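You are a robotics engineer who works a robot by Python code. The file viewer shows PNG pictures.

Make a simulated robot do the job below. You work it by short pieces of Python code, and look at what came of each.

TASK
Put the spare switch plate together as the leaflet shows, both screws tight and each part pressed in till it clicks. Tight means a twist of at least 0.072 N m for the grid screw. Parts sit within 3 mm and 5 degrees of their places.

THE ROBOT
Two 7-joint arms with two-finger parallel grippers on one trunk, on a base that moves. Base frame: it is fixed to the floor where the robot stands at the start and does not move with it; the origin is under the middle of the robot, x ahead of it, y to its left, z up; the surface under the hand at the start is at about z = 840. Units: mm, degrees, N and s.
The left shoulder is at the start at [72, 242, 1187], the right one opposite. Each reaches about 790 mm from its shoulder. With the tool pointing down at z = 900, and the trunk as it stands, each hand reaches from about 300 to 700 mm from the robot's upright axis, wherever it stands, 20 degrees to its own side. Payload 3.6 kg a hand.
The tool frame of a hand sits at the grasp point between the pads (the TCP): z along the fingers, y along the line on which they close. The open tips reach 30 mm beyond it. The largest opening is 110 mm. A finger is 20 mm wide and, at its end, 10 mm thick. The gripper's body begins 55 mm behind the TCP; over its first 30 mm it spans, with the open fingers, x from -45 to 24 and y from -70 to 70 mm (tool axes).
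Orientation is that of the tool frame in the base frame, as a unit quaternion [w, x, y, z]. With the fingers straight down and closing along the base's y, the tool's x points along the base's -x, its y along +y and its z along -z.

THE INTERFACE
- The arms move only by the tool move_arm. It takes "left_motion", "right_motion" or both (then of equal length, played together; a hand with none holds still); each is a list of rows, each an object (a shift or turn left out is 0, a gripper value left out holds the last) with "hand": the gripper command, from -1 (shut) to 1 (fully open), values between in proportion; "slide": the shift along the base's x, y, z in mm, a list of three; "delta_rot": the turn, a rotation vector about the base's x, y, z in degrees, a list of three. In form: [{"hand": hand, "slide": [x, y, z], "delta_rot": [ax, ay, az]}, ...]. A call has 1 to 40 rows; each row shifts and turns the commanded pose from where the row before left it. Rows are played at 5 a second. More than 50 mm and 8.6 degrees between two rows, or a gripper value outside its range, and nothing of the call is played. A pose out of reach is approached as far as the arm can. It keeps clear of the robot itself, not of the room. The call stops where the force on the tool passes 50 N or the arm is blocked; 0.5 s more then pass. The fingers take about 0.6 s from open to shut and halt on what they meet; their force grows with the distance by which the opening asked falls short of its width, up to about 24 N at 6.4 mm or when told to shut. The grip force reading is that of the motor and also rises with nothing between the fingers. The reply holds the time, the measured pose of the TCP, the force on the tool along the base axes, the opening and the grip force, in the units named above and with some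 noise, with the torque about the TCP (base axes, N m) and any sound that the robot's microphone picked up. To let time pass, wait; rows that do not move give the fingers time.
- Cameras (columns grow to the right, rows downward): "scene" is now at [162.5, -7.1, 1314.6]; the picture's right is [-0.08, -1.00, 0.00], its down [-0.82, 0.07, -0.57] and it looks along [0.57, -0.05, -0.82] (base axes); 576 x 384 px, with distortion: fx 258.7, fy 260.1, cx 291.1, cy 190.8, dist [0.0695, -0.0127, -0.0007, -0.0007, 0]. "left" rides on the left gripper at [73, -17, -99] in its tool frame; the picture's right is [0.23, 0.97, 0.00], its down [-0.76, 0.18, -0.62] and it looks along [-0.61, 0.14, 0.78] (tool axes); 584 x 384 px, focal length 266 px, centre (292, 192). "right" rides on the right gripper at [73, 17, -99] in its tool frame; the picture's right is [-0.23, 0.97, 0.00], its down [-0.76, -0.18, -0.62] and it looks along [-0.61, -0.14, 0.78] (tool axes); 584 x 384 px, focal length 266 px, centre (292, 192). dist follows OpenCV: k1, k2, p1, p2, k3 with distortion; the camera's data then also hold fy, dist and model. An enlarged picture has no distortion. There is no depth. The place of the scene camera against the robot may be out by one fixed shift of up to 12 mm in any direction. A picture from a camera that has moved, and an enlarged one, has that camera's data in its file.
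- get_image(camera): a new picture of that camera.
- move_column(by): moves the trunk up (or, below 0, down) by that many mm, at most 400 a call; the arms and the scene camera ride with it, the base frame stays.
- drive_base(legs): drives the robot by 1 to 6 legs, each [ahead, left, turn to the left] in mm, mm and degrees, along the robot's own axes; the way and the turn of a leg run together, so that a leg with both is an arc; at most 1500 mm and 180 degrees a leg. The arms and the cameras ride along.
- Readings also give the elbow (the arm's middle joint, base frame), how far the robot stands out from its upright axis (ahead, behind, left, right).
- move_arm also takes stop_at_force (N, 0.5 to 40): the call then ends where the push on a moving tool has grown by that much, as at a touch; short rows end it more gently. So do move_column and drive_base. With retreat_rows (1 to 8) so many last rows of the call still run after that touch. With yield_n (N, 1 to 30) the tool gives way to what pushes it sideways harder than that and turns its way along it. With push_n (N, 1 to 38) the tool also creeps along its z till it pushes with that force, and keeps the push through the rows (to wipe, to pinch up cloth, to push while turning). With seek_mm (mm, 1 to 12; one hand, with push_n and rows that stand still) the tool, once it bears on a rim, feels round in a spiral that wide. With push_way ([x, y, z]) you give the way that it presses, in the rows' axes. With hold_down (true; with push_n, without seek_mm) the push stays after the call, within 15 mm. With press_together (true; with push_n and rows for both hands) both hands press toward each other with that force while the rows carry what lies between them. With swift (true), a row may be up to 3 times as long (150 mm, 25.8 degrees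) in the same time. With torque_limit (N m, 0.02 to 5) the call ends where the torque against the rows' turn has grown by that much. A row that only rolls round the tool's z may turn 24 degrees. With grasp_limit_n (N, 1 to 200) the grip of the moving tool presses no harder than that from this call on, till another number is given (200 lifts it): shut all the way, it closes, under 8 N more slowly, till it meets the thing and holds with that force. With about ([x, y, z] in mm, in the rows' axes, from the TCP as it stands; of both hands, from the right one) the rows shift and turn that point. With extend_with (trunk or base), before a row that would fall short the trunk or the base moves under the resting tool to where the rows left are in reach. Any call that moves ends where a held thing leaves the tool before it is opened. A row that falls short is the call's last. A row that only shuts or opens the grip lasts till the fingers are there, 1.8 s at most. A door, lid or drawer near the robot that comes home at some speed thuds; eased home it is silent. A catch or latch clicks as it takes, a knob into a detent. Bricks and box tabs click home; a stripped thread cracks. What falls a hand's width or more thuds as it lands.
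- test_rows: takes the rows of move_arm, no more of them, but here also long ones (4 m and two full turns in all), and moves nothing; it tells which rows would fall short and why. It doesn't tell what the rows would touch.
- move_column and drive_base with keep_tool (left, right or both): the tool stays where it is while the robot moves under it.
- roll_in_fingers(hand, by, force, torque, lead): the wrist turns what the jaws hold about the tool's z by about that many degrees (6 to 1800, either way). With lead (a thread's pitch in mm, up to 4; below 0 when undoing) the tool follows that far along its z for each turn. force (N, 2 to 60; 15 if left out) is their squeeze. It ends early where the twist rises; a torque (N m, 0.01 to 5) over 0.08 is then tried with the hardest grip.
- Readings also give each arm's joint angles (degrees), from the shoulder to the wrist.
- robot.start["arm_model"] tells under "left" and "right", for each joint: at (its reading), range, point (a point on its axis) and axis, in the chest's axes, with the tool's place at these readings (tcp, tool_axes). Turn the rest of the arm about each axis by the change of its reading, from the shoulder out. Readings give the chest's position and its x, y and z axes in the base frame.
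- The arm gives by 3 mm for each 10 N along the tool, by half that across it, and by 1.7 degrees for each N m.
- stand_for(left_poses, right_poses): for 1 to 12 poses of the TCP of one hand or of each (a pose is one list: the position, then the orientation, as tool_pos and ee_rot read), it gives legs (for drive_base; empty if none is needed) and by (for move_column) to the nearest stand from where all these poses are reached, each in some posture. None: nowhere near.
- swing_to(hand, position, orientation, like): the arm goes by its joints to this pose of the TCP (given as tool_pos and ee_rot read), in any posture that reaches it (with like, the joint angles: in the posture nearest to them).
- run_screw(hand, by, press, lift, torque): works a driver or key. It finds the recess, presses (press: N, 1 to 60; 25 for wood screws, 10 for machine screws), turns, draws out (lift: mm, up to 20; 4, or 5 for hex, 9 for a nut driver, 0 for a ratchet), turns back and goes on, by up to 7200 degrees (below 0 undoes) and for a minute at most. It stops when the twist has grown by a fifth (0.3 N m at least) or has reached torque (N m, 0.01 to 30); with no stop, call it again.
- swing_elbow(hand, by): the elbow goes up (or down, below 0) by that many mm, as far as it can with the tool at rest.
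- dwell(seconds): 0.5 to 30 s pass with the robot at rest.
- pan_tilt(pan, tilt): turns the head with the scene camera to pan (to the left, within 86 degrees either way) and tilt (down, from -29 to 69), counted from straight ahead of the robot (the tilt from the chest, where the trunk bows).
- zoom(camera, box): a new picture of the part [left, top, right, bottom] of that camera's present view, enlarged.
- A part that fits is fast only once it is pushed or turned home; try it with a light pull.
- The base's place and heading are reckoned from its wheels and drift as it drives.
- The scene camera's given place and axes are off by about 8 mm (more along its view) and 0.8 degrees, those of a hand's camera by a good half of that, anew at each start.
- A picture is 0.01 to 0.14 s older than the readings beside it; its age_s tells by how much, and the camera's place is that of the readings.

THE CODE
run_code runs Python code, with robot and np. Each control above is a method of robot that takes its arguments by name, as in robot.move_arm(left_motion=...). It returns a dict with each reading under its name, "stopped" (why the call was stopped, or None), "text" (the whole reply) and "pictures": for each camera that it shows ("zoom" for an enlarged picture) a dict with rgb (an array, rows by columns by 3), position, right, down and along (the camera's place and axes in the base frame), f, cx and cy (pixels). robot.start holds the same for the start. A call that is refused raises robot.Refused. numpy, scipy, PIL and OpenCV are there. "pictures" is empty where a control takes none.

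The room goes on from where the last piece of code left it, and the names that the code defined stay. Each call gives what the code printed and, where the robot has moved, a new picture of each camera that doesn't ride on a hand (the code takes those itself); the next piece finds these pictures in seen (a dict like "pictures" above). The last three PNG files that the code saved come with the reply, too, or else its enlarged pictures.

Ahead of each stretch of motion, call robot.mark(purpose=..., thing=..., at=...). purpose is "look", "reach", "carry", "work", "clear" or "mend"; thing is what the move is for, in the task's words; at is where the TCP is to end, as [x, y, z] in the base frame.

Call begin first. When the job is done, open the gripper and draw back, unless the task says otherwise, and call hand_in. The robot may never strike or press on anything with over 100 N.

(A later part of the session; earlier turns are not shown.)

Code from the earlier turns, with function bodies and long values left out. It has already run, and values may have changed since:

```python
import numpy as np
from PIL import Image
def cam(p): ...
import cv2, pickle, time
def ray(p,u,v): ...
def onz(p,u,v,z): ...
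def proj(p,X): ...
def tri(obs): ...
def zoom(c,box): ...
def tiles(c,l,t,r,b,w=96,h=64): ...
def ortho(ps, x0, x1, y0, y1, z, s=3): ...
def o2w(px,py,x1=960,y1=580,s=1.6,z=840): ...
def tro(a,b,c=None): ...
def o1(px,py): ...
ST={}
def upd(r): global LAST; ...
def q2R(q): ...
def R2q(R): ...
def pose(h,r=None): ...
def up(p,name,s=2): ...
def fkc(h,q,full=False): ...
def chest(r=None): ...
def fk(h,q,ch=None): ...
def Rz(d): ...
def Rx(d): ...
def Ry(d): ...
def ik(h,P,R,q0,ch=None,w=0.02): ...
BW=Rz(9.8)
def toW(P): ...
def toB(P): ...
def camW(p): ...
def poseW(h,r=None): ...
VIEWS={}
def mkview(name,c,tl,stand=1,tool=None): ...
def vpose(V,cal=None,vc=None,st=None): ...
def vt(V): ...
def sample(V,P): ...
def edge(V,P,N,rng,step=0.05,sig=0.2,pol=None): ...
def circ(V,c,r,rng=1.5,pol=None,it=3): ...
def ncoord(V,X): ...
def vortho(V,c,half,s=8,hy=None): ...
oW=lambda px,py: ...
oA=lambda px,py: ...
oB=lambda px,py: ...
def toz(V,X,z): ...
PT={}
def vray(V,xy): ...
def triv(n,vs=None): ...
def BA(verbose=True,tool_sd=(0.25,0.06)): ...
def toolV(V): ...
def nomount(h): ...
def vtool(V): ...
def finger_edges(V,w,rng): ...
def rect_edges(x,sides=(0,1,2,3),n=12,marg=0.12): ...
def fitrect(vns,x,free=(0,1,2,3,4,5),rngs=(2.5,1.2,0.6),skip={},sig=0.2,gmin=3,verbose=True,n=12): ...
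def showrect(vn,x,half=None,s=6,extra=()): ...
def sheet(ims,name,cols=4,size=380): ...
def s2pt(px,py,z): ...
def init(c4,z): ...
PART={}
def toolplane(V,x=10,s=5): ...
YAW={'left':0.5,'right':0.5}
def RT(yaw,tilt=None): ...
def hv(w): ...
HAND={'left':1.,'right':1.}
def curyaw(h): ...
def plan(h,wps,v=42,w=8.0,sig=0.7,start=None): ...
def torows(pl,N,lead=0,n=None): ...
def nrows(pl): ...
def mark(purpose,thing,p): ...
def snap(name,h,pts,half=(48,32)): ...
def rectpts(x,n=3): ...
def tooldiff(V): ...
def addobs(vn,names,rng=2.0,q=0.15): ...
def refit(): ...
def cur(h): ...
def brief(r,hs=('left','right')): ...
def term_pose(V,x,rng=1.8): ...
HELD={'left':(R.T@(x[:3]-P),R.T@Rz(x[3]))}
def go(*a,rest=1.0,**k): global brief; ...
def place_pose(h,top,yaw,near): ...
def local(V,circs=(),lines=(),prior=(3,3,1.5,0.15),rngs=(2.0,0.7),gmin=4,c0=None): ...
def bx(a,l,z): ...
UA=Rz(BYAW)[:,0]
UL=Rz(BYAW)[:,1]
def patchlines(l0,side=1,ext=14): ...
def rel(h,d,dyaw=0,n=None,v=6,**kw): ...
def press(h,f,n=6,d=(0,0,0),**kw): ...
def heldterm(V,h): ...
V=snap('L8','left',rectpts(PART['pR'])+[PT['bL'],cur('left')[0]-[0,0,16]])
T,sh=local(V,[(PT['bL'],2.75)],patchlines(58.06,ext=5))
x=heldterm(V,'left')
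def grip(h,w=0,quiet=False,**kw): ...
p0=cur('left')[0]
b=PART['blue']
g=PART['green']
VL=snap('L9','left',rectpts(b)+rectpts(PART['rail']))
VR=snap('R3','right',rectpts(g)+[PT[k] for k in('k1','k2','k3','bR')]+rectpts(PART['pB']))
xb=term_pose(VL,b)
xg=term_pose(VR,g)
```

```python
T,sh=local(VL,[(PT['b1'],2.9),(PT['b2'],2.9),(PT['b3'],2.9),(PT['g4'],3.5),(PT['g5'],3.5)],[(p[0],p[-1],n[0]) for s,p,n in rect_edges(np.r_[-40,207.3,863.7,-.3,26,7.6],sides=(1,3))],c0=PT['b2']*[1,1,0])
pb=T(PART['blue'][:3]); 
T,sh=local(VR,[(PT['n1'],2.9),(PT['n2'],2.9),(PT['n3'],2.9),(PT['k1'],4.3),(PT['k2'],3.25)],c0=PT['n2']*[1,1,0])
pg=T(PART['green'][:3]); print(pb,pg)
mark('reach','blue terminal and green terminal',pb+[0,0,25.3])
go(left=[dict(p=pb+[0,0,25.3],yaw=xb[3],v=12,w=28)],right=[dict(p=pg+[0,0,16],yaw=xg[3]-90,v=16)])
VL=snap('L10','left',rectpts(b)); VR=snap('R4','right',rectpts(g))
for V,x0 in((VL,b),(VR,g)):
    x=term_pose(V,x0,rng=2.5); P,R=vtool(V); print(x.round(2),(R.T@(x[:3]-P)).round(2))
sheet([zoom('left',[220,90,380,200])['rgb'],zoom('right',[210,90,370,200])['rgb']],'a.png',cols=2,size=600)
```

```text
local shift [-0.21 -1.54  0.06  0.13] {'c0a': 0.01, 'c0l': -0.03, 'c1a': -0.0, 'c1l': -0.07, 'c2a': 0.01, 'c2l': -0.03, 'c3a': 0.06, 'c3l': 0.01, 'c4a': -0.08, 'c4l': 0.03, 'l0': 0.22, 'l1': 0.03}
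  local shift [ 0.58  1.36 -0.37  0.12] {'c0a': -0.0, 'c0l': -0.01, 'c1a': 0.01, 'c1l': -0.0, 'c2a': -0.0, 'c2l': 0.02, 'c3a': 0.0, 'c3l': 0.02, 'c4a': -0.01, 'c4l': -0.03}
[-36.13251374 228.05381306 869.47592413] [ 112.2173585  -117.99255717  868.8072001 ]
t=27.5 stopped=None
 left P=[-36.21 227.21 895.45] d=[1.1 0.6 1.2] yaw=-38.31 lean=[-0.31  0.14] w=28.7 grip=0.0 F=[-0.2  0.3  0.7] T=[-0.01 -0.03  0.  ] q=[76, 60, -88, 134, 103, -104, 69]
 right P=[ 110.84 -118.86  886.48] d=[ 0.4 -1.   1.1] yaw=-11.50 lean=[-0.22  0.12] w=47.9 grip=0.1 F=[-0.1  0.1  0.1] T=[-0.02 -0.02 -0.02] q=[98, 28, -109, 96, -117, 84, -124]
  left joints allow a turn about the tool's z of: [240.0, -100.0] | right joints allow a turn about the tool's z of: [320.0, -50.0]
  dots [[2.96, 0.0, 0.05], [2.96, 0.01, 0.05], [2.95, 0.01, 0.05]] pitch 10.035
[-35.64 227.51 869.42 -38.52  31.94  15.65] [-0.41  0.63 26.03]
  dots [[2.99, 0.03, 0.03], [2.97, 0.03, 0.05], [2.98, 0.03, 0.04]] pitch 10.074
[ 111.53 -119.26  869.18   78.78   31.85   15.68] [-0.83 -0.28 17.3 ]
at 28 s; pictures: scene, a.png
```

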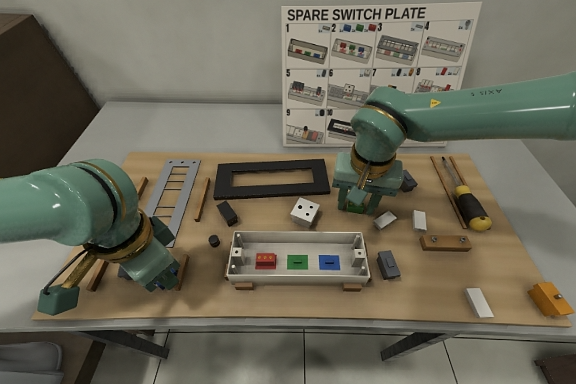

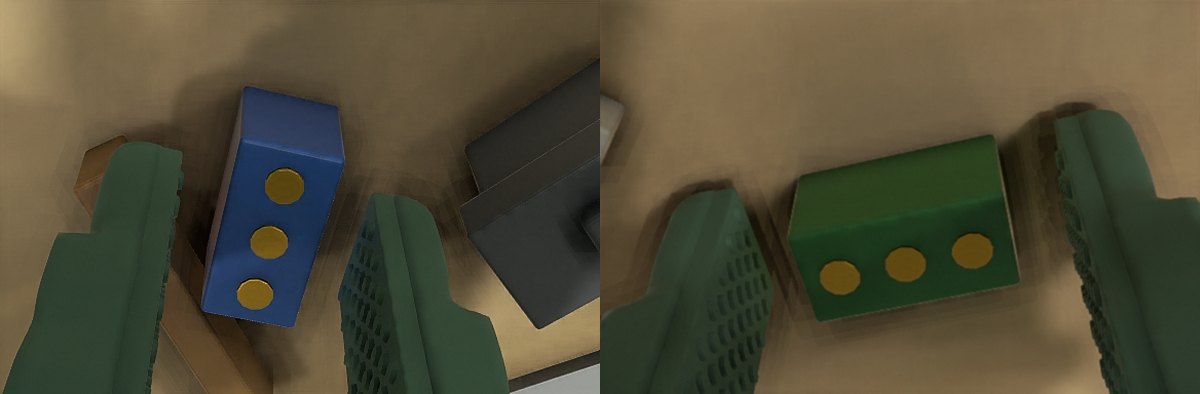

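```python
grip(['left','right'],0)
def sethold(h,V,x):
    P,R=vtool(V); HELD[h]=(R.T@(x[:3]-P),R.T@Rz(x[3])); print(h,'in tool',HELD[h][0].round(2),'turn',np.degrees(np.arctan2(HELD[h][1][1,0],HELD[h][1][0,0])).round(2))
VL=snap('L11','left',rectpts(b)+[PT['g4'],PT['g5']]); VR=snap('R5','right',rectpts(g)+[PT['k1'],PT['k2']])
xb=fitrect(['L11'],term_pose(VL,b,2.5),free=(0,1,2),skip={'L11':(3,)},rngs=(.8,.5)); xb=term_pose(VL,xb); sethold('left',VL,xb)
xg=term_pose(VR,g,2.5); xg=fitrect(['R5'],xg,free=(0,1,2),skip={'R5':(0,)},rngs=(.8,.5)); xg=term_pose(VR,xg); sethold('right',VR,xg)
sheet([showrect('L11',xb),showrect('R5',xg)],'a.png',cols=2,size=500)
```

```text
t=28.5 stopped=None
 left P=[-35.92 227.17 895.41] d=[1.1 0.5 1.3] yaw=-38.31 lean=[-0.37  0.09] w=14.9 grip=24.2 F=[-0.6 -0.9  1.1] T=[-0.03  0.02  0.  ] q=[76, 60, -88, 134, 103, -104, 69]
 right P=[ 110.66 -118.74  886.67] d=[ 0.3 -1.   1.2] yaw=-11.53 lean=[-0.23  0.1 ] w=31.1 grip=24.1 F=[ 0.4  0.1 -0.3] T=[0.01 0.   0.  ] q=[98, 28, -109, 96, -117, 84, -124]
  left_mean force: [-0.28, -0.08, 1.36] | right_mean force: [0.01, -0.25, 0.05] | left joints allow a turn about the tool's z of: [240.0, -100.0] | right joints allow a turn about the tool's z of: [320.0, -50.0]
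  dots [[2.96, 0.01, 0.05], [2.97, 0.04, 0.05], [2.95, 0.01, 0.05]] pitch 10.052
[-33.67 226.13 866.21 -38.51  31.94  15.65] L11[-0.0,-0.0,0.0,-]
  dots [[3.04, 0.02, 0.04], [3.04, 0.04, 0.05], [3.03, 0.0, 0.05]] pitch 10.304
left in tool [-2.32  0.48 29.19] turn -179.81
  dots [[2.99, 0.02, 0.04], [2.98, 0.03, 0.04], [2.99, 0.04, 0.05]] pitch 10.104
[ 114.69 -121.75  863.75   78.71   31.85   15.68] R5[-,-0.0,-0.0,0.0]
  dots [[3.14, 0.02, 0.04], [3.13, 0.03, 0.04], [3.13, 0.03, 0.05]] pitch 10.559
right in tool [-4.62 -0.92 22.9 ] turn 89.77
at 29 s; pictures: scene, a.png
```

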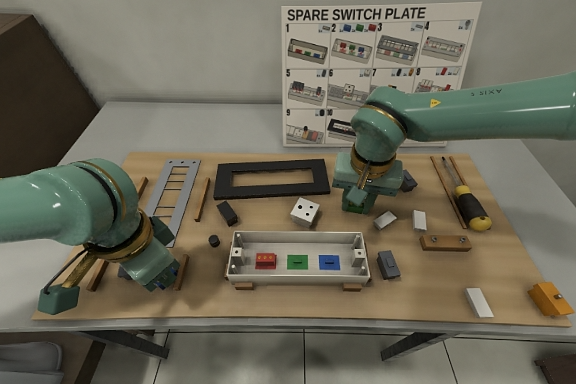

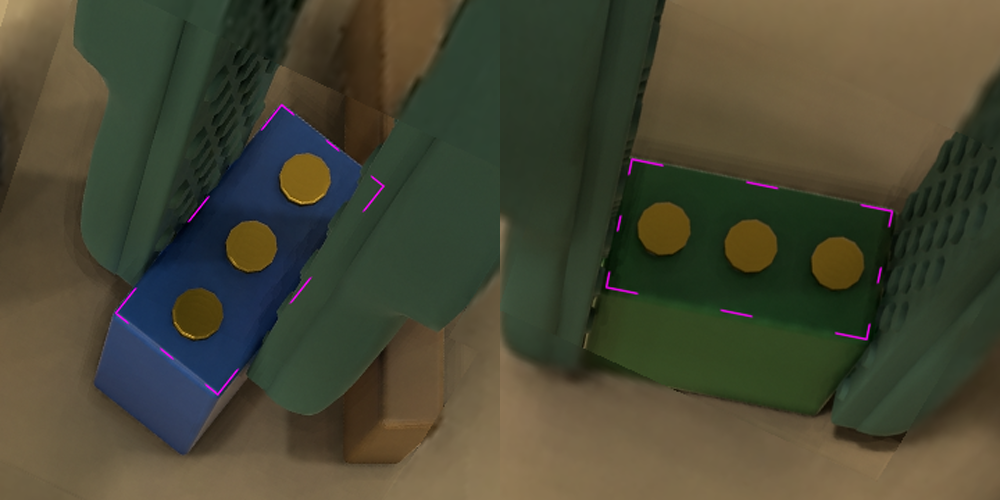

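```python
def term3(V,x,rng=2.5):
    x=np.array(x,float); u=Rz(x[3])[:,0]; pos,_=vpose(V)
    C=np.array([circ(V,x[:3]+[0,0,.75]+u*10*k,2.9,rng=rng)[0] for k in(-1,0,1)])
    k=20.03/np.linalg.norm(C[2]-C[0]); C=pos+(C-pos)*k; d=C[2]-C[0]
    return np.r_[C.mean(0)-[0,0,.75],np.degrees(np.arctan2(d[1],d[0])),x[4:]]
xb=term3(VL,b); xg=term3(VR,g); print(xb.round(2),xg.round(2)); sethold('left',VL,xb); sethold('right',VR,xg)
P,y=place_pose('right',bx(0,0,873.6+8),89.6,0); print(P,y)
pr=cur('right')[0]; pl=cur('left')[0]
mark('carry','green terminal',P-[0,0,8])
go(right=[dict(p=[pr[0],pr[1],940],v=25),dict(p=[P[0]+12,P[1]-12,968],yaw=y),dict(p=[P[0],P[1],945],v=22),dict(p=P,v=16)],
   left=[dict(p=[pl[0],pl[1]+1,925],v=14),dict(p=[pl[0]+5,pl[1]+5,975],yaw=-90,v=20)])
V=snap('R6','right',rectpts(PART['pG'])+rectpts(PART['pB'])+[bx(0,58,874),cur('right')[0]-[0,0,16]])
up(V['full'],'a.png'); Image.fromarray(vortho(V,PART['pG'][:3],45,7,90)).save('b.png')
```

```text
[-35.98 227.13 869.87 -38.51  31.94  15.65] [ 111.17 -118.82  870.23   78.72   31.85   15.68]
left in tool [-0.13  0.   25.54] turn -179.81
right in tool [-0.59  0.02 16.44] turn 89.75
[ -6.52695581   1.92981323 898.03971309] -0.6464398815991657
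t=31.4 stopped=None
 left P=[-31.41 234.52 974.97] d=[ 1.4 -0.2  0.8] yaw=-90.10 lean=[-0.1  -0.16] w=14.9 grip=23.9 F=[ 0.   0.  -0.1] T=[ 0.01 -0.03  0.03] q=[84, 62, -80, 137, 122, -114, 22]
 right P=[ -6.2    2.29 897.01] d=[ 0.1 -0.9  1.9] yaw=-0.59 lean=[ 0.29 -0.14] w=31.1 grip=23.9 F=[-0.2 -0.1  0.3] T=[-0.01  0.03  0.  ] q=[98, 11, -108, 110, -122, 87, -105]
  left joints allow a turn about the tool's z of: [220.0, -160.0] | right joints allow a turn about the tool's z of: [300.0, -70.0]
at 31 s; pictures: scene, a.png, b.png
```

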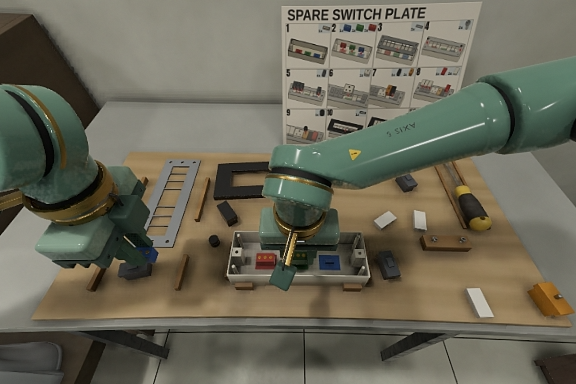

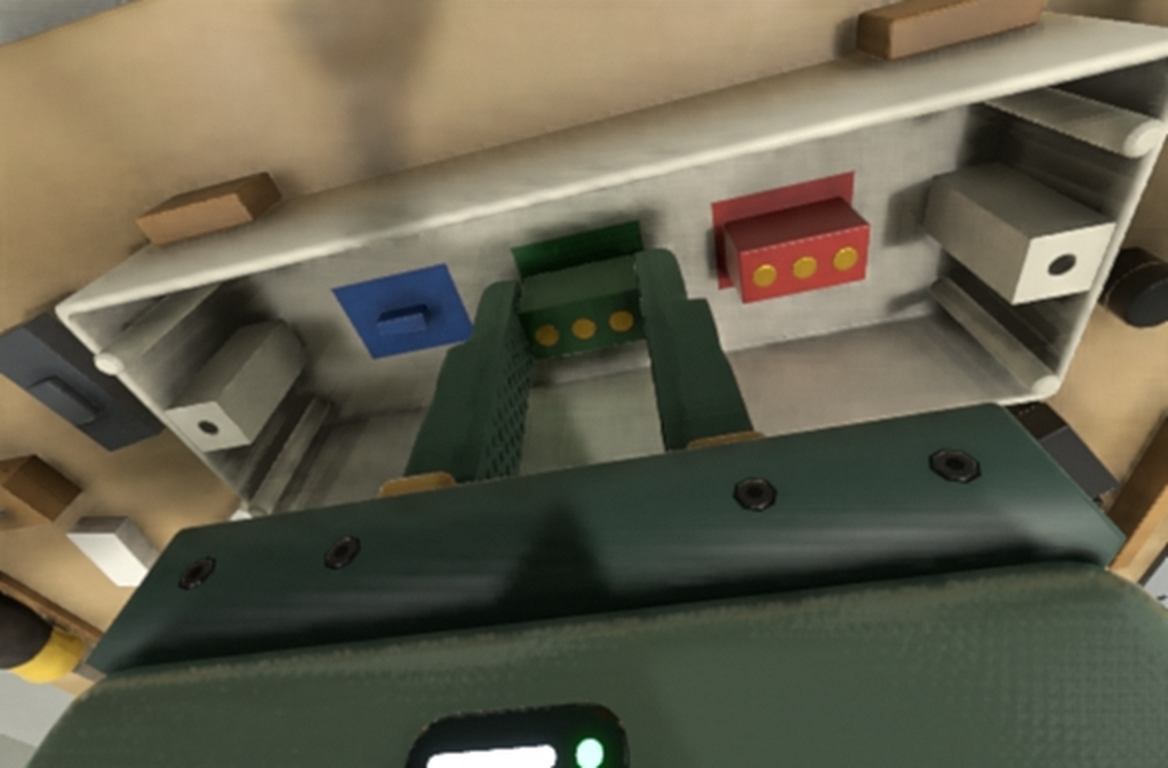

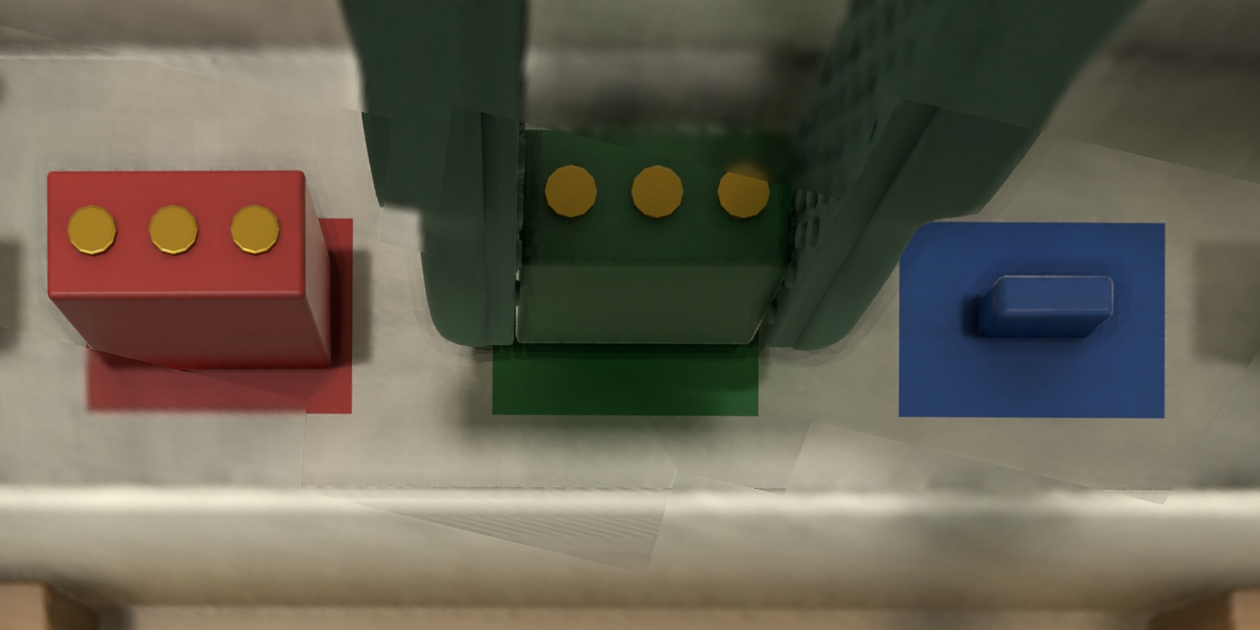

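```python
def rlines(x,sides=(0,1,2,3),marg=0.1): return [(p[0],p[-1],n[0]) for s,p,n in rect_edges(x,sides,marg=marg)]
P,R=cur('right'); hp=P+R@HELD['right'][0]
V=snap('R6','right',[hp,PT['bL'],PT['bR'],bx(0,58,874)]+rectpts(PART['pG'])+rectpts(PART['pB']))
T,sh=local(V,[(PT['bL'],2.75),(PT['bR'],2.75)],rlines(PART['pB'])+[(bx(-14,-16,853.9),bx(-14,16,853.9),-UA)])
x=term3(V,np.r_[hp,89.6,31.8,15.7]); sethold('right',V,x)
xr=term3(V,np.r_[T(bx(0,58.06,873.5)),89.6,31.8,15.7]); print('red vs seat',(xr[:3]-T(bx(0,58.06,873.6))).round(2),xr[3])
d=T(bx(0,0,873.6))-x[:3]; dy=89.6+sh[3]-x[3]; print(d.round(2),dy)
addobs('R6',['bL','bR'])
if np.abs(d[:2]).max()<2.5:
    mark('work','green terminal',P+d)
    press('right',14,n=8,d=[d[0],d[1],0])
    V=snap('R7','right',[hp+d,PT['bL'],PT['bR']]+rectpts(PART['pB']))
    T,sh=local(V,[(PT['bL'],2.75),(PT['bR'],2.75)],rlines(PART['pB'])); x=term3(V,np.r_[hp+d,89.6,31.8,15.7]); print((x[:3]-T(bx(0,0,873.6))).round(2),x[3]-sh[3])
    up(V['full'],'a.png',1)
```

```text
local shift [-0.32  0.6  -0.05  0.06] {'c0a': 0.03, 'c0l': 0.01, 'c1a': 0.14, 'c1l': 0.03, 'l0': -0.05, 'l1': 0.03, 'l2': -0.0, 'l3': -0.03, 'l4': -0.01}
right in tool [-0.49  0.04 16.29] turn 89.65
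red vs seat [0.04 0.04 0.12] 90.20790007330484
[-0.63  0.26 -7.18] -0.10595796858576989
R6 bL[-0.44  0.57] bR[-0.11  0.69]
t=33.2 stopped=None
 right P=[ -6.15   1.77 889.63] d=[-0.5  1.5  2.2] yaw=-0.52 lean=[ 0.24 -0.08] w=31.1 grip=24.3 F=[-1.2 -2.9 13.8] T=[-0.09  0.16 -0.02] q=[98, 11, -109, 109, -122, 86, -104]
  left_mean force: [-0.27, 0.31, -0.28] | right_mean force: [-1.39, -1.32, 10.86] | right joints allow a turn about the tool's z of: [300.0, -70.0] | heard: snap
  local shift [ 0.4  -0.1  -0.43  0.09] {'c0a': 0.03, 'c0l': 0.01, 'c1a': 0.09, 'c1l': 0.04, 'l0': -0.06, 'l1': 0.0, 'l2': -0.02, 'l3': -0.05}
[-0.01 -0.06  0.22] 89.67025068126739
at 33 s; pictures: scene, a.png
```

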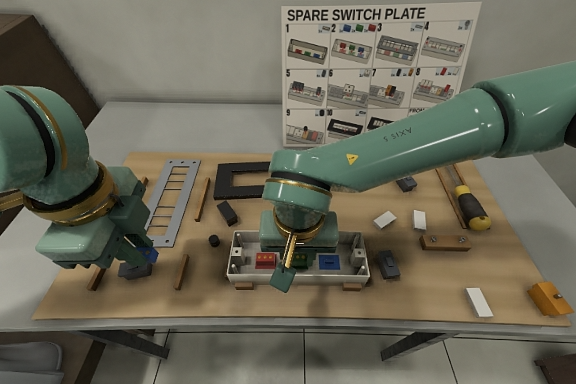

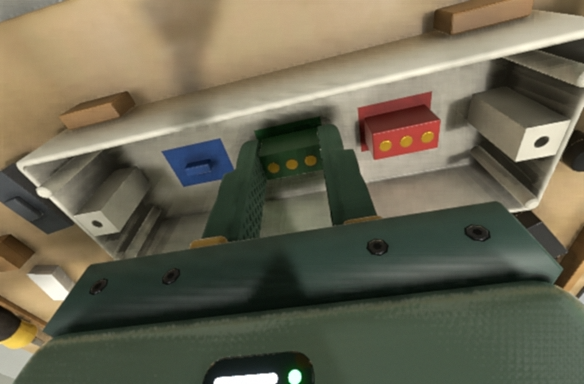

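```python
mark('clear','green terminal',[-6,2,955])
grip('right',43,quiet=True)
pr=cur('right')[0]; P,y=place_pose('left',bx(0,-58.06,873.6+8),89.6,-90); print(P,y)
s1=PT['s1']
mark('carry','blue terminal',P-[0,0,8])
go(right=[dict(p=[pr[0],pr[1],960],v=28),dict(p=[s1[0],s1[1]+12,965],yaw=0,w=24),dict(p=[s1[0],s1[1],930],v=22)],
   left=[dict(p=[P[0],P[1]+14,975],yaw=y),dict(p=[P[0],P[1],952],v=22),dict(p=P,v=16)],lead={'left':4})
P,R=cur('left'); hp=P+R@HELD['left'][0]
V=snap('L12','left',[hp,PT['bL'],bx(0,58,874),bx(0,0,874)]+rectpts(PART['pB']))
up(V['full'],'a.png'); Image.fromarray(vortho(V,bx(0,-30,853.9),40,8,80)).save('b.png')
```

```text
t=34.7 stopped=None
 right P=[ -6.05   1.92 889.97] d=[-0.4  1.5  2.1] yaw=-0.50 lean=[ 0.19 -0.09] w=43.2 grip=0.0 F=[ 0.4  0.2 -0.5] T=[ 0.01 -0.02  0.  ] q=[98, 11, -109, 109, -122, 86, -104]
  left_mean force: [-0.34, -0.03, -0.48] | right_mean force: [-0.09, 0.1, 0.2] | right joints allow a turn about the tool's z of: [300.0, -70.0]
[ -6.34356147 -56.24971805 907.1411304 ] 89.7923196300405
t=42.0 stopped=None
 left P=[ -4.69 -57.82 907.73] d=[ 0.  -0.5  0.9] yaw=89.77 lean=[-0.93 -0.12] w=14.9 grip=24.1 F=[ 0.1 -0.4 -0.6] T=[ 0.02 -0.01 -0.02] q=[134, -23, -141, 99, 152, -37, 173]
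 right P=[  32.5  -248.86  925.61] d=[-1.3  0.6  1. ] yaw=0.12 lean=[ 0.09 -0.3 ] w=23.8 grip=0.1 F=[-0.3 -0.5  0.2] T=[-0.04 -0.01  0.03] q=[110, 56, -118, 123, -119, 84, -138]
  left joints allow a turn about the tool's z of: [360.0, 0.0] | right joints allow a turn about the tool's z of: [340.0, -40.0]
at 42 s; pictures: scene, a.png, b.png
```

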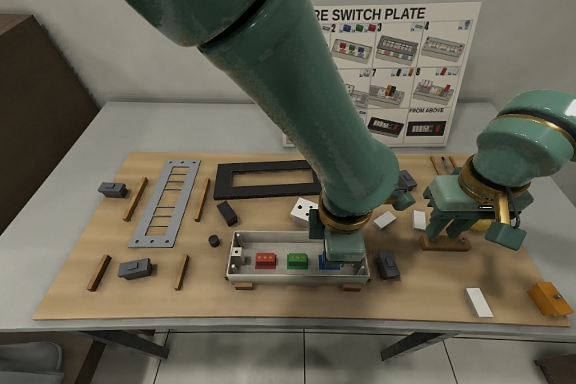

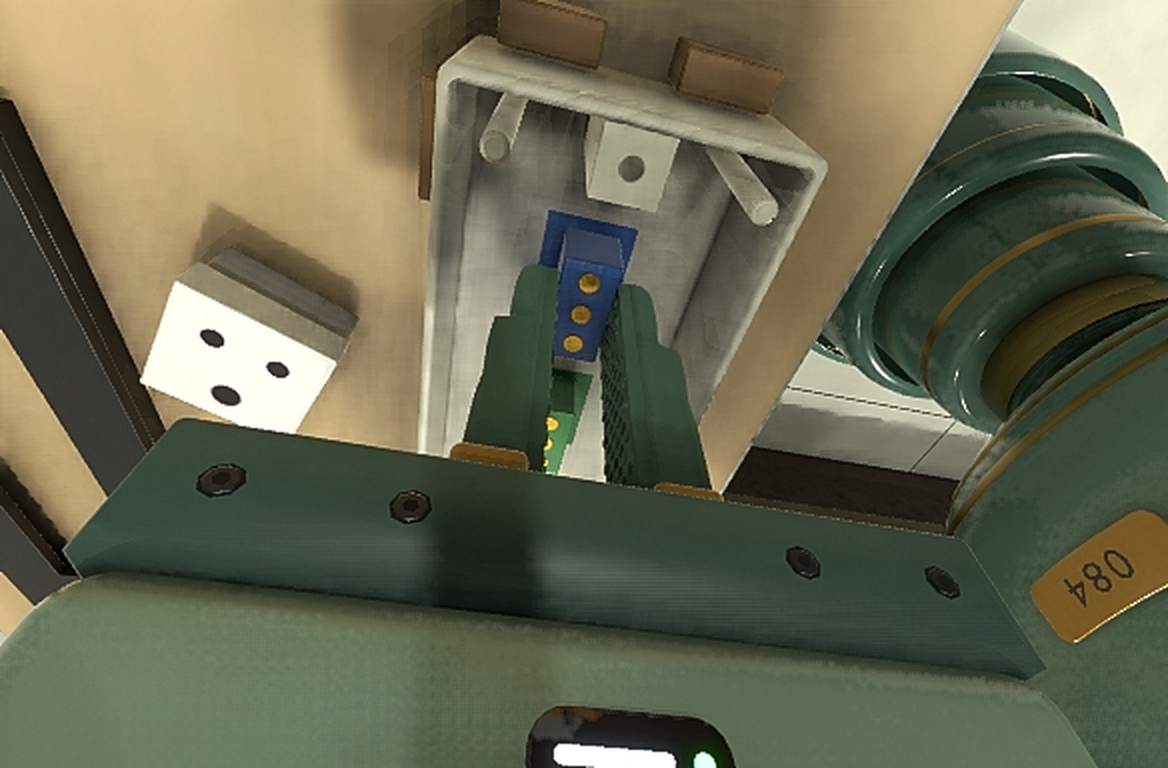

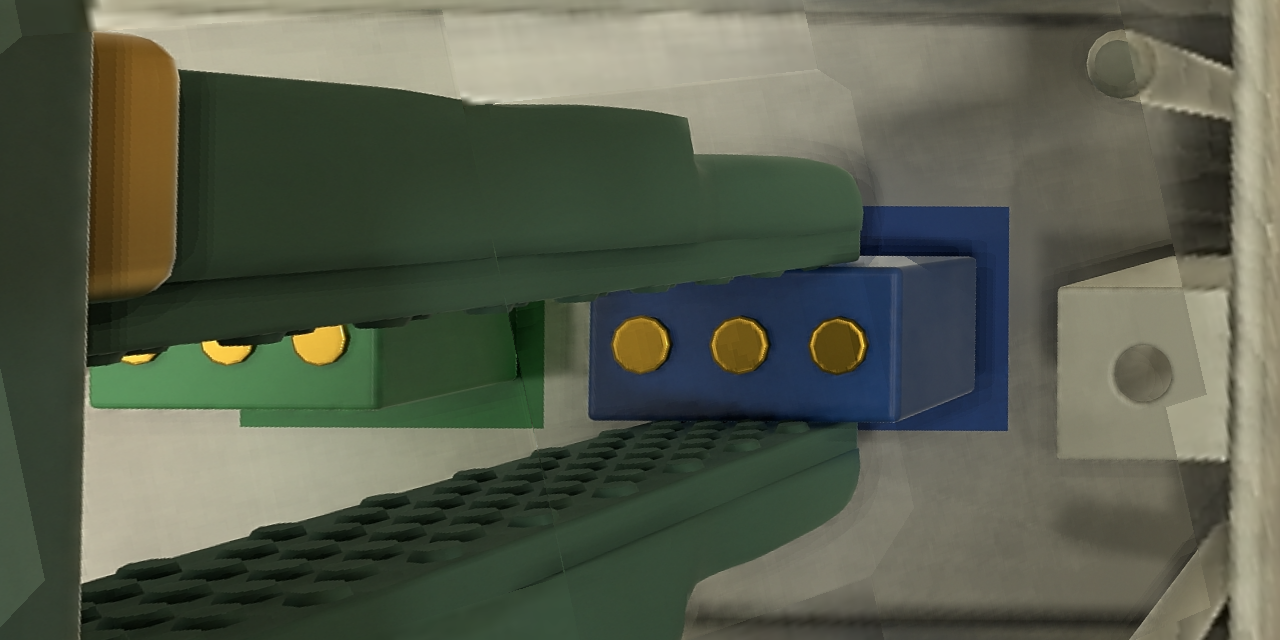

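```python
def place_pose(h,top,yaw,near,sym=180):
    prel,Rrel=HELD[h]; R=Rz(yaw)@Rrel.T; y=np.degrees(np.arctan2(-R[0,1],R[1,1])); y+=sym*np.round((near-y)/sym)
    assert abs(y-near)<25,(y,near)
    return np.array(top,float)-RT(y)@prel,y
V=snap('L12','left',[hp,PT['bR'],bx(0,0,874),bx(0,-77,854),bx(-14,-18,854)]+rectpts(PART['pB']))
T,sh=local(V,[(PT['bR'],2.75)],patchlines(-58.06,side=-1)+[(bx(-14,-17,853.9),bx(-14,10,853.9),-UA),(bx(-12,-19,853.9),bx(-4,-19,853.9),-UL)])
P,R=vtool(V); x=term_pose(V,np.r_[P+R@HELD['left'][0],89.6,31.8,15.7]); print(x.round(2),(R.T@(x[:3]-P)).round(2))
d=T(bx(0,-58.06,873.6))-x[:3]; print(d.round(2),89.6+sh[3]-x[3])
print(robot.test_rows(left_motion=[{'slide':(BW.T@np.array([d[0],d[1],0])).tolist()},{'slide':[0,0,-7]},{'slide':[0,0,-7]}])['text'])
print(ST['left_joint angles'],ST['left_elbow'])
```

```text
local shift [ 0.31  1.   -0.04  0.14] {'c0a': 0.09, 'c0l': -0.02, 'l0': -0.0, 'l1': -0.02, 'l2': 0.04, 'l3': 0.0, 'l4': 0.0}
  dots [[2.82, 0.05, 0.05], [2.82, 0.01, 0.05], [2.83, 0.05, 0.05]] pitch 10.021
[ -5.13 -57.8  882.19  89.57  31.8   15.7 ] [-0.08  0.03 25.54]
[-0.76  2.68 -8.63] 0.16483566271601546
left hand would fall short: row 2 (row 2: joint 2, 7 at its end (1 is at the shoulder); short by 8.0 mm and 0.0 degrees; another posture of the arm reaches the last pose; with extend_with the robot looks for a place from which the rows are in reach)
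[134.1, -23.2, -141.0, 99.2, 151.7, -36.8, 173.2] [538.9, 191.6, 1332.6]
at 42 s; pictures: scene, 351_zoom.png, 352_zoom.png, 353_zoom.png
```

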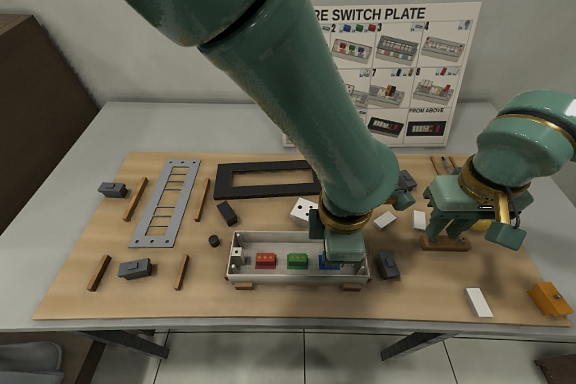

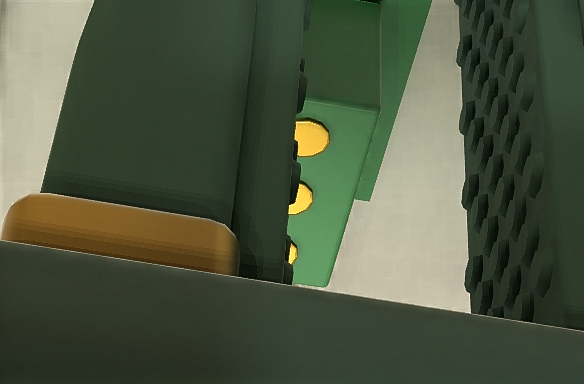

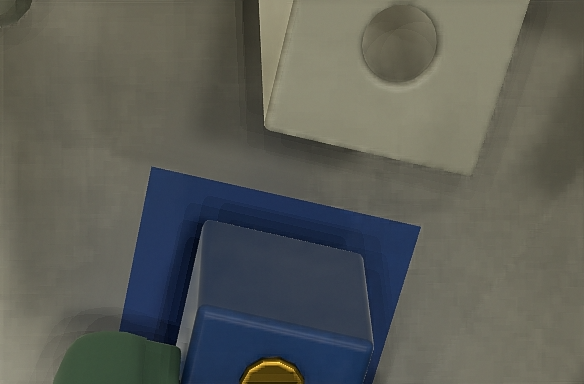

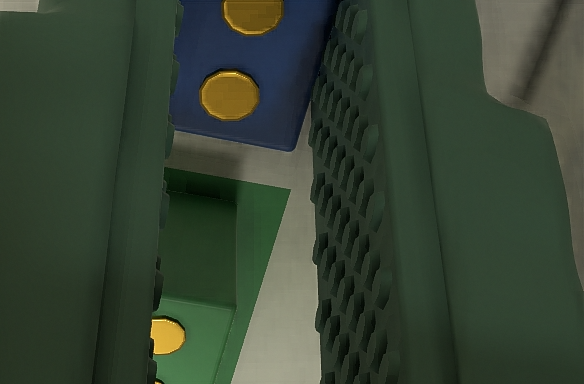

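```python
pl=cur('left')[0]; P,y=place_pose('left',bx(0,-58.06,873.6+8),89.6,-90); print(P,y)
path=[dict(p=[pl[0],pl[1]+1,935],v=18),dict(p=[P[0],P[1]+4,962],yaw=40),dict(p=[P[0],P[1],962],yaw=-70),dict(p=[P[0],P[1],945],yaw=y),dict(p=P,v=16)]
go(left=path,test=True)
```

```text
[ -6.34710248 -55.98745219 907.1411304 ] -90.2076803699595
30 {'left': 30} every row is in reach
at 42 s; pictures: scene
```

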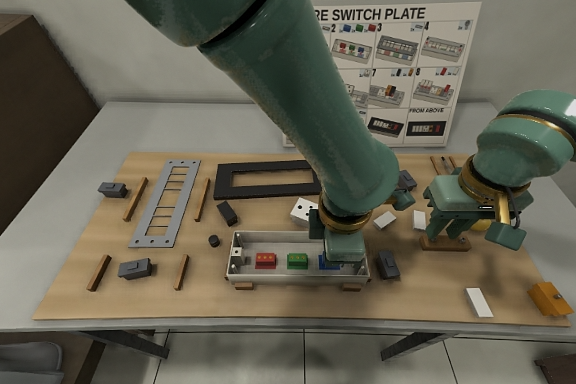

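```python
mark('mend','blue terminal',P)
go(left=path)
P,R=cur('left'); hp=P+R@HELD['left'][0]
V=snap('L13','left',[hp,PT['bL'],bx(0,0,874),bx(0,-39,854),bx(14,-18,854),bx(-14,-18,854),bx(0,58,874),bx(0,19,854)]+rectpts(PART['pB']))
up(V['full'],'a.png'); Image.fromarray(vortho(V,bx(0,-20,853.9),40,8,80)).save('b.png')
```

```text
t=48.4 stopped=None
 left P=[ -7.73 -56.75 906.71] d=[ 1.3 -0.7 -0.3] yaw=-89.87 lean=[-0.62  0.01] w=14.9 grip=23.5 F=[0.  0.  1.6] T=[0.06 0.01 0.  ] q=[101, 0, -109, 100, 114, -83, 33]
  left joints allow a turn about the tool's z of: [220.0, -180.0]
at 48 s; pictures: scene, a.png, b.png
```

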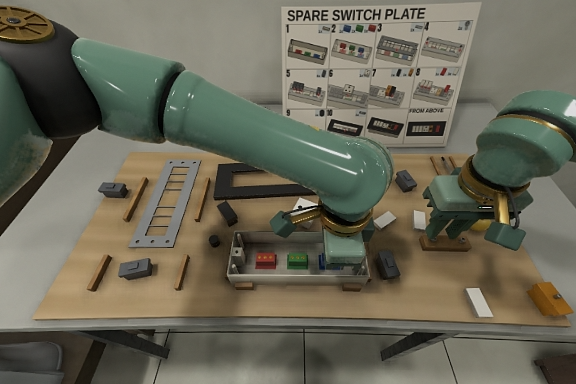

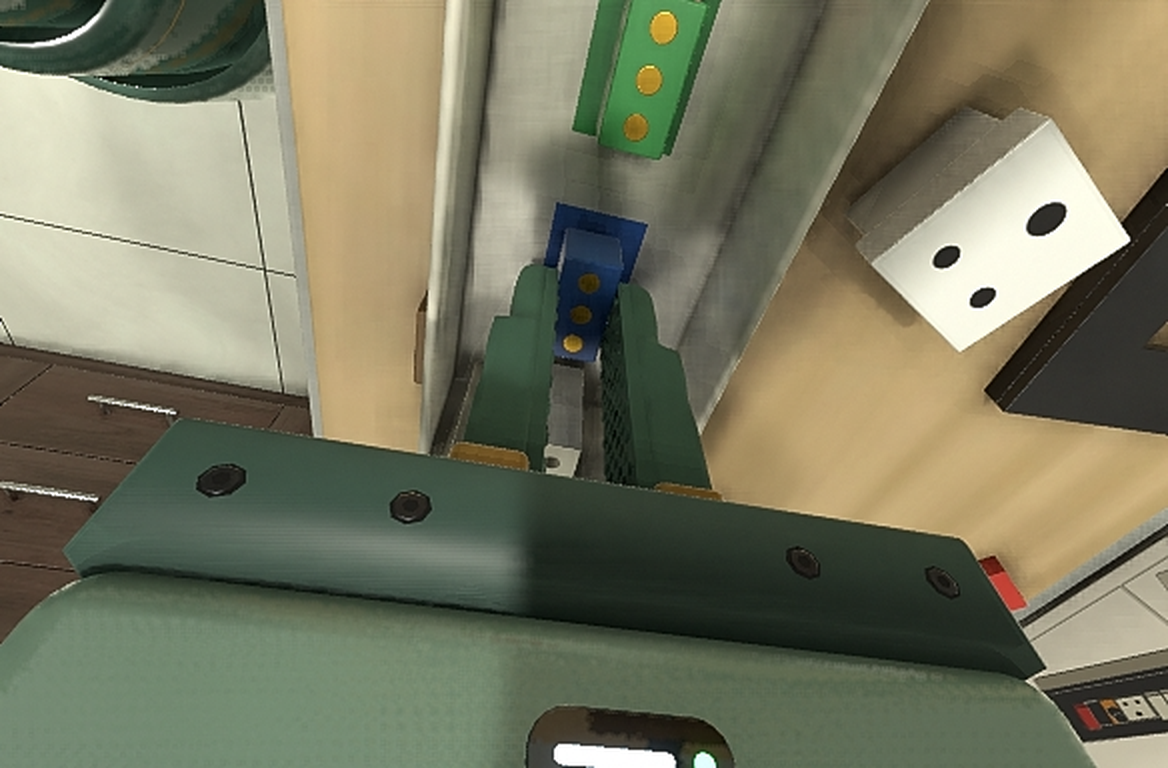

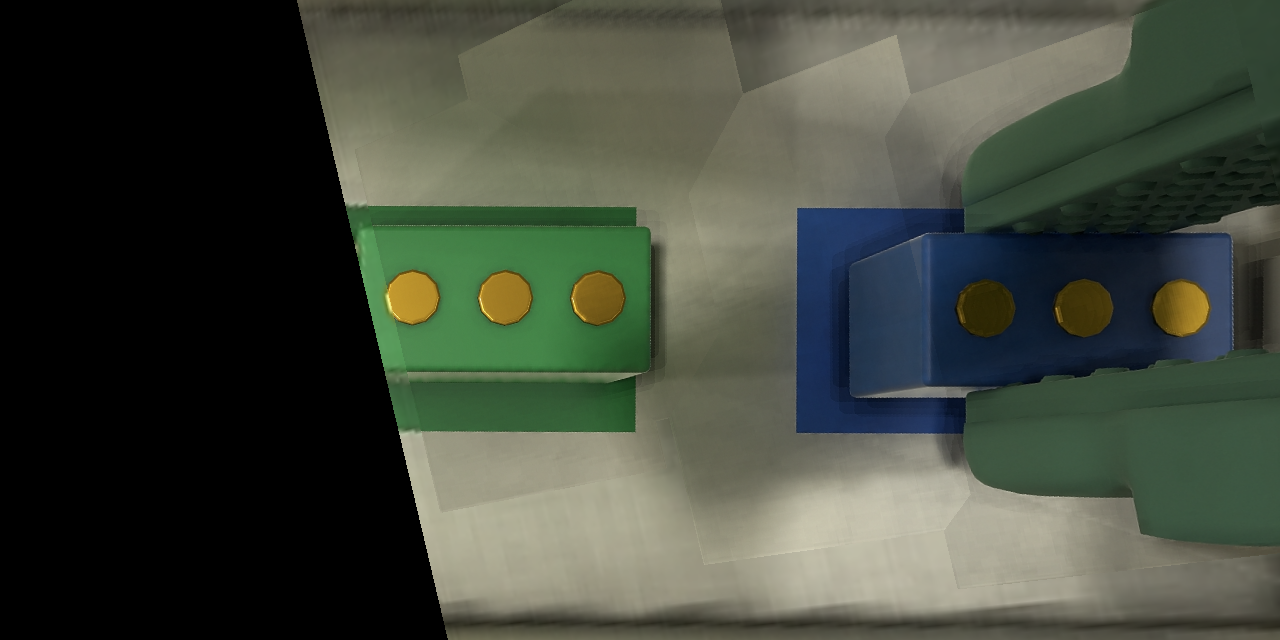

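```python
def boxfitB(V): return local(V,[(PT['k1'],4.3),(PT['k2'],3.25)][:0],patchlines(-58.06,ext=12)+[(bx(-14,-17,853.9),bx(-14,8,853.9),-UA),(bx(14,-17,853.9),bx(14,12,853.9),UA),(bx(-13,-19,853.9),bx(-9,-19,853.9),-UL)],prior=(3,3,.7,.2))
T,sh=boxfitB(V)
P,R=vtool(V); x=term_pose(V,np.r_[P+R@HELD['left'][0],89.6,31.8,15.7]); print(x.round(2),(R.T@(x[:3]-P)).round(2))
d=T(bx(0,-58.06,873.6))-x[:3]; print(d.round(2),89.6+sh[3]-x[3])
if np.abs(d[:2]).max()<2.6:
    mark('work','blue terminal',P+d)
    r=upd(robot.move_arm(left_motion=[{'slide':(BW.T@np.array([d[0],d[1],-1.5])).tolist(),'delta_rot':[0,0,89.6+sh[3]-x[3]]}]))
    press('left',14,n=7)
    P,R=cur('left'); hp=P+R@HELD['left'][0]
    V=snap('L14','left',[hp,bx(0,0,874),bx(0,-39,854),bx(14,-18,854),bx(-14,-18,854)]+rectpts(PART['pB']))
    T,sh=boxfitB(V); x=term_pose(V,np.r_[T(bx(0,-58.06,873.6)),89.6,31.8,15.7]); print((x[:3]-T(bx(0,-58.06,873.6))).round(2),x[3]-sh[3],'tool z',P[2]-sh[2]-873.6)
    Image.fromarray(vortho(V,bx(0,-40,853.9),30,8,60)).save('b.png')
```

```text
local shift [-0.1  -0.33  0.62  0.15] {'l0': 0.0, 'l1': 0.01, 'l2': -0.0, 'l3': 0.0, 'l4': 0.0, 'l5': -0.0}
  dots [[2.84, 0.05, 0.05], [2.96, 0.04, 0.06], [2.96, 0.05, 0.05]] pitch 9.986
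[ -8.01 -56.76 881.17  90.05  31.8   15.7 ] [-1.000e-02 -1.000e-02  2.554e+01]
[ 1.72  0.31 -6.95] -0.299355076776763
t=50.4 stopped=None
 left P=[ -4.78 -56.04 899.19] d=[-0.9 -1.2 -0.6] yaw=-90.50 lean=[-0.43  0.07] w=14.9 grip=24.5 F=[ 1.7  2.4 14.2] T=[ 0.13 -0.04  0.  ] q=[100, 0, -110, 99, 113, -83, 32]
  left_mean force: [0.61, 1.62, 10.53] | right_mean force: [-0.03, 0.04, -0.04] | left joints allow a turn about the tool's z of: [220.0, -170.0] | heard: snap
  local shift [ 1.32 -0.01 -0.08  0.04] {'l0': 0.01, 'l1': -0.01, 'l2': 0.01, 'l3': 0.0, 'l4': -0.0, 'l5': -0.01}
  dots [[2.86, 0.01, 0.05], [2.96, 0.05, 0.05], [2.96, 0.04, 0.05]] pitch 9.979
[ 0.02 -0.01  0.  ] 89.4386327216345 tool z 25.675712520104298
at 50 s; pictures: scene, b.png
```

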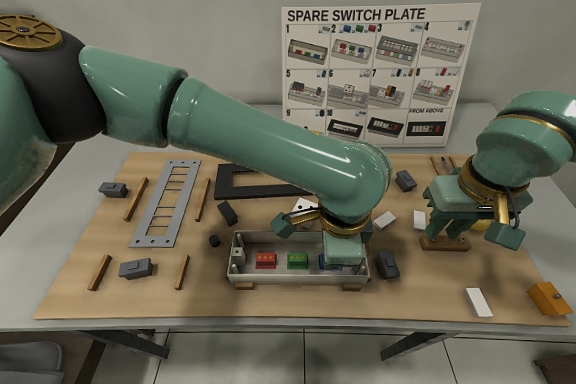

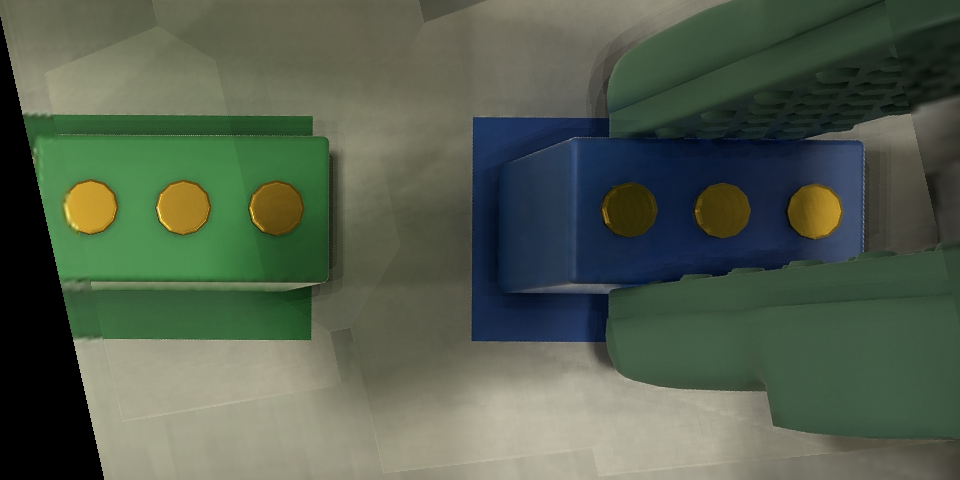

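```python
gx=PART['grid']; gu=Rz(gx[3])[:,0]
WIN=[]
for k,wd in [(81,20),(58,20),(35,20),(0,43.5),(-35,20),(-58,20),(-81,20)]:
    x=fitrect(['L2','S2'],np.r_[gx[:3]+gu*k,gx[3],wd,38],free=(0,1,4,5),rngs=(1.2,.7,.4),verbose=False)
    WIN.append([(x[:3]-gx[:3])@gu,(x[:3]-gx[:3])@Rz(gx[3])[:,1],x[4],x[5]])
print(np.round(WIN,2))
print([((PT['g%d'%i]-gx[:3])@Rz(gx[3])).round(2).tolist() for i in range(1,7)])
sheet([vortho(VIEWS[v],bx(a,l,901),12,16) for v in('S2','R0','R6') for a,l in((28,105.2),(-28,105.2),(28,-105.2),(-28,-105.2))],'a.png',size=300)
Image.fromarray(np.hstack([vortho(VIEWS[v],gx[:3]+gu*k,62,7,45) for v,k in(('L2',55),('L2',-55))])).save('b.png')
path=[dict(p=[-5.5,-56,955],v=28),dict(p=[gx[0]-6,gx[1]-12,960],yaw=gx[3],w=95),dict(p=[gx[0],gx[1],908],v=22)]
go(left=path,test=True)
```

```text
[[ 8.150e+01 -4.000e-02  2.170e+01  3.878e+01]
 [ 5.819e+01 -6.000e-02  2.164e+01  3.882e+01]
 [ 3.489e+01 -6.000e-02  2.164e+01  3.878e+01]
 [-1.500e-01 -8.000e-02  4.501e+01  3.880e+01]
 [-3.510e+01 -8.000e-02  2.172e+01  3.881e+01]
 [-5.843e+01 -8.000e-02  2.169e+01  3.883e+01]
 [-8.175e+01 -7.000e-02  2.171e+01  3.882e+01]]
[[105.0, 27.96, 0.09], [105.02, -0.06, 0.08], [104.92, -28.09, 0.11], [-105.22, 27.92, 0.11], [-105.21, -0.1, 0.1], [-105.18, -28.09, 0.09]]
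19 {'left': 19} every row is in reach
at 50 s; pictures: scene, a.png, b.png
```

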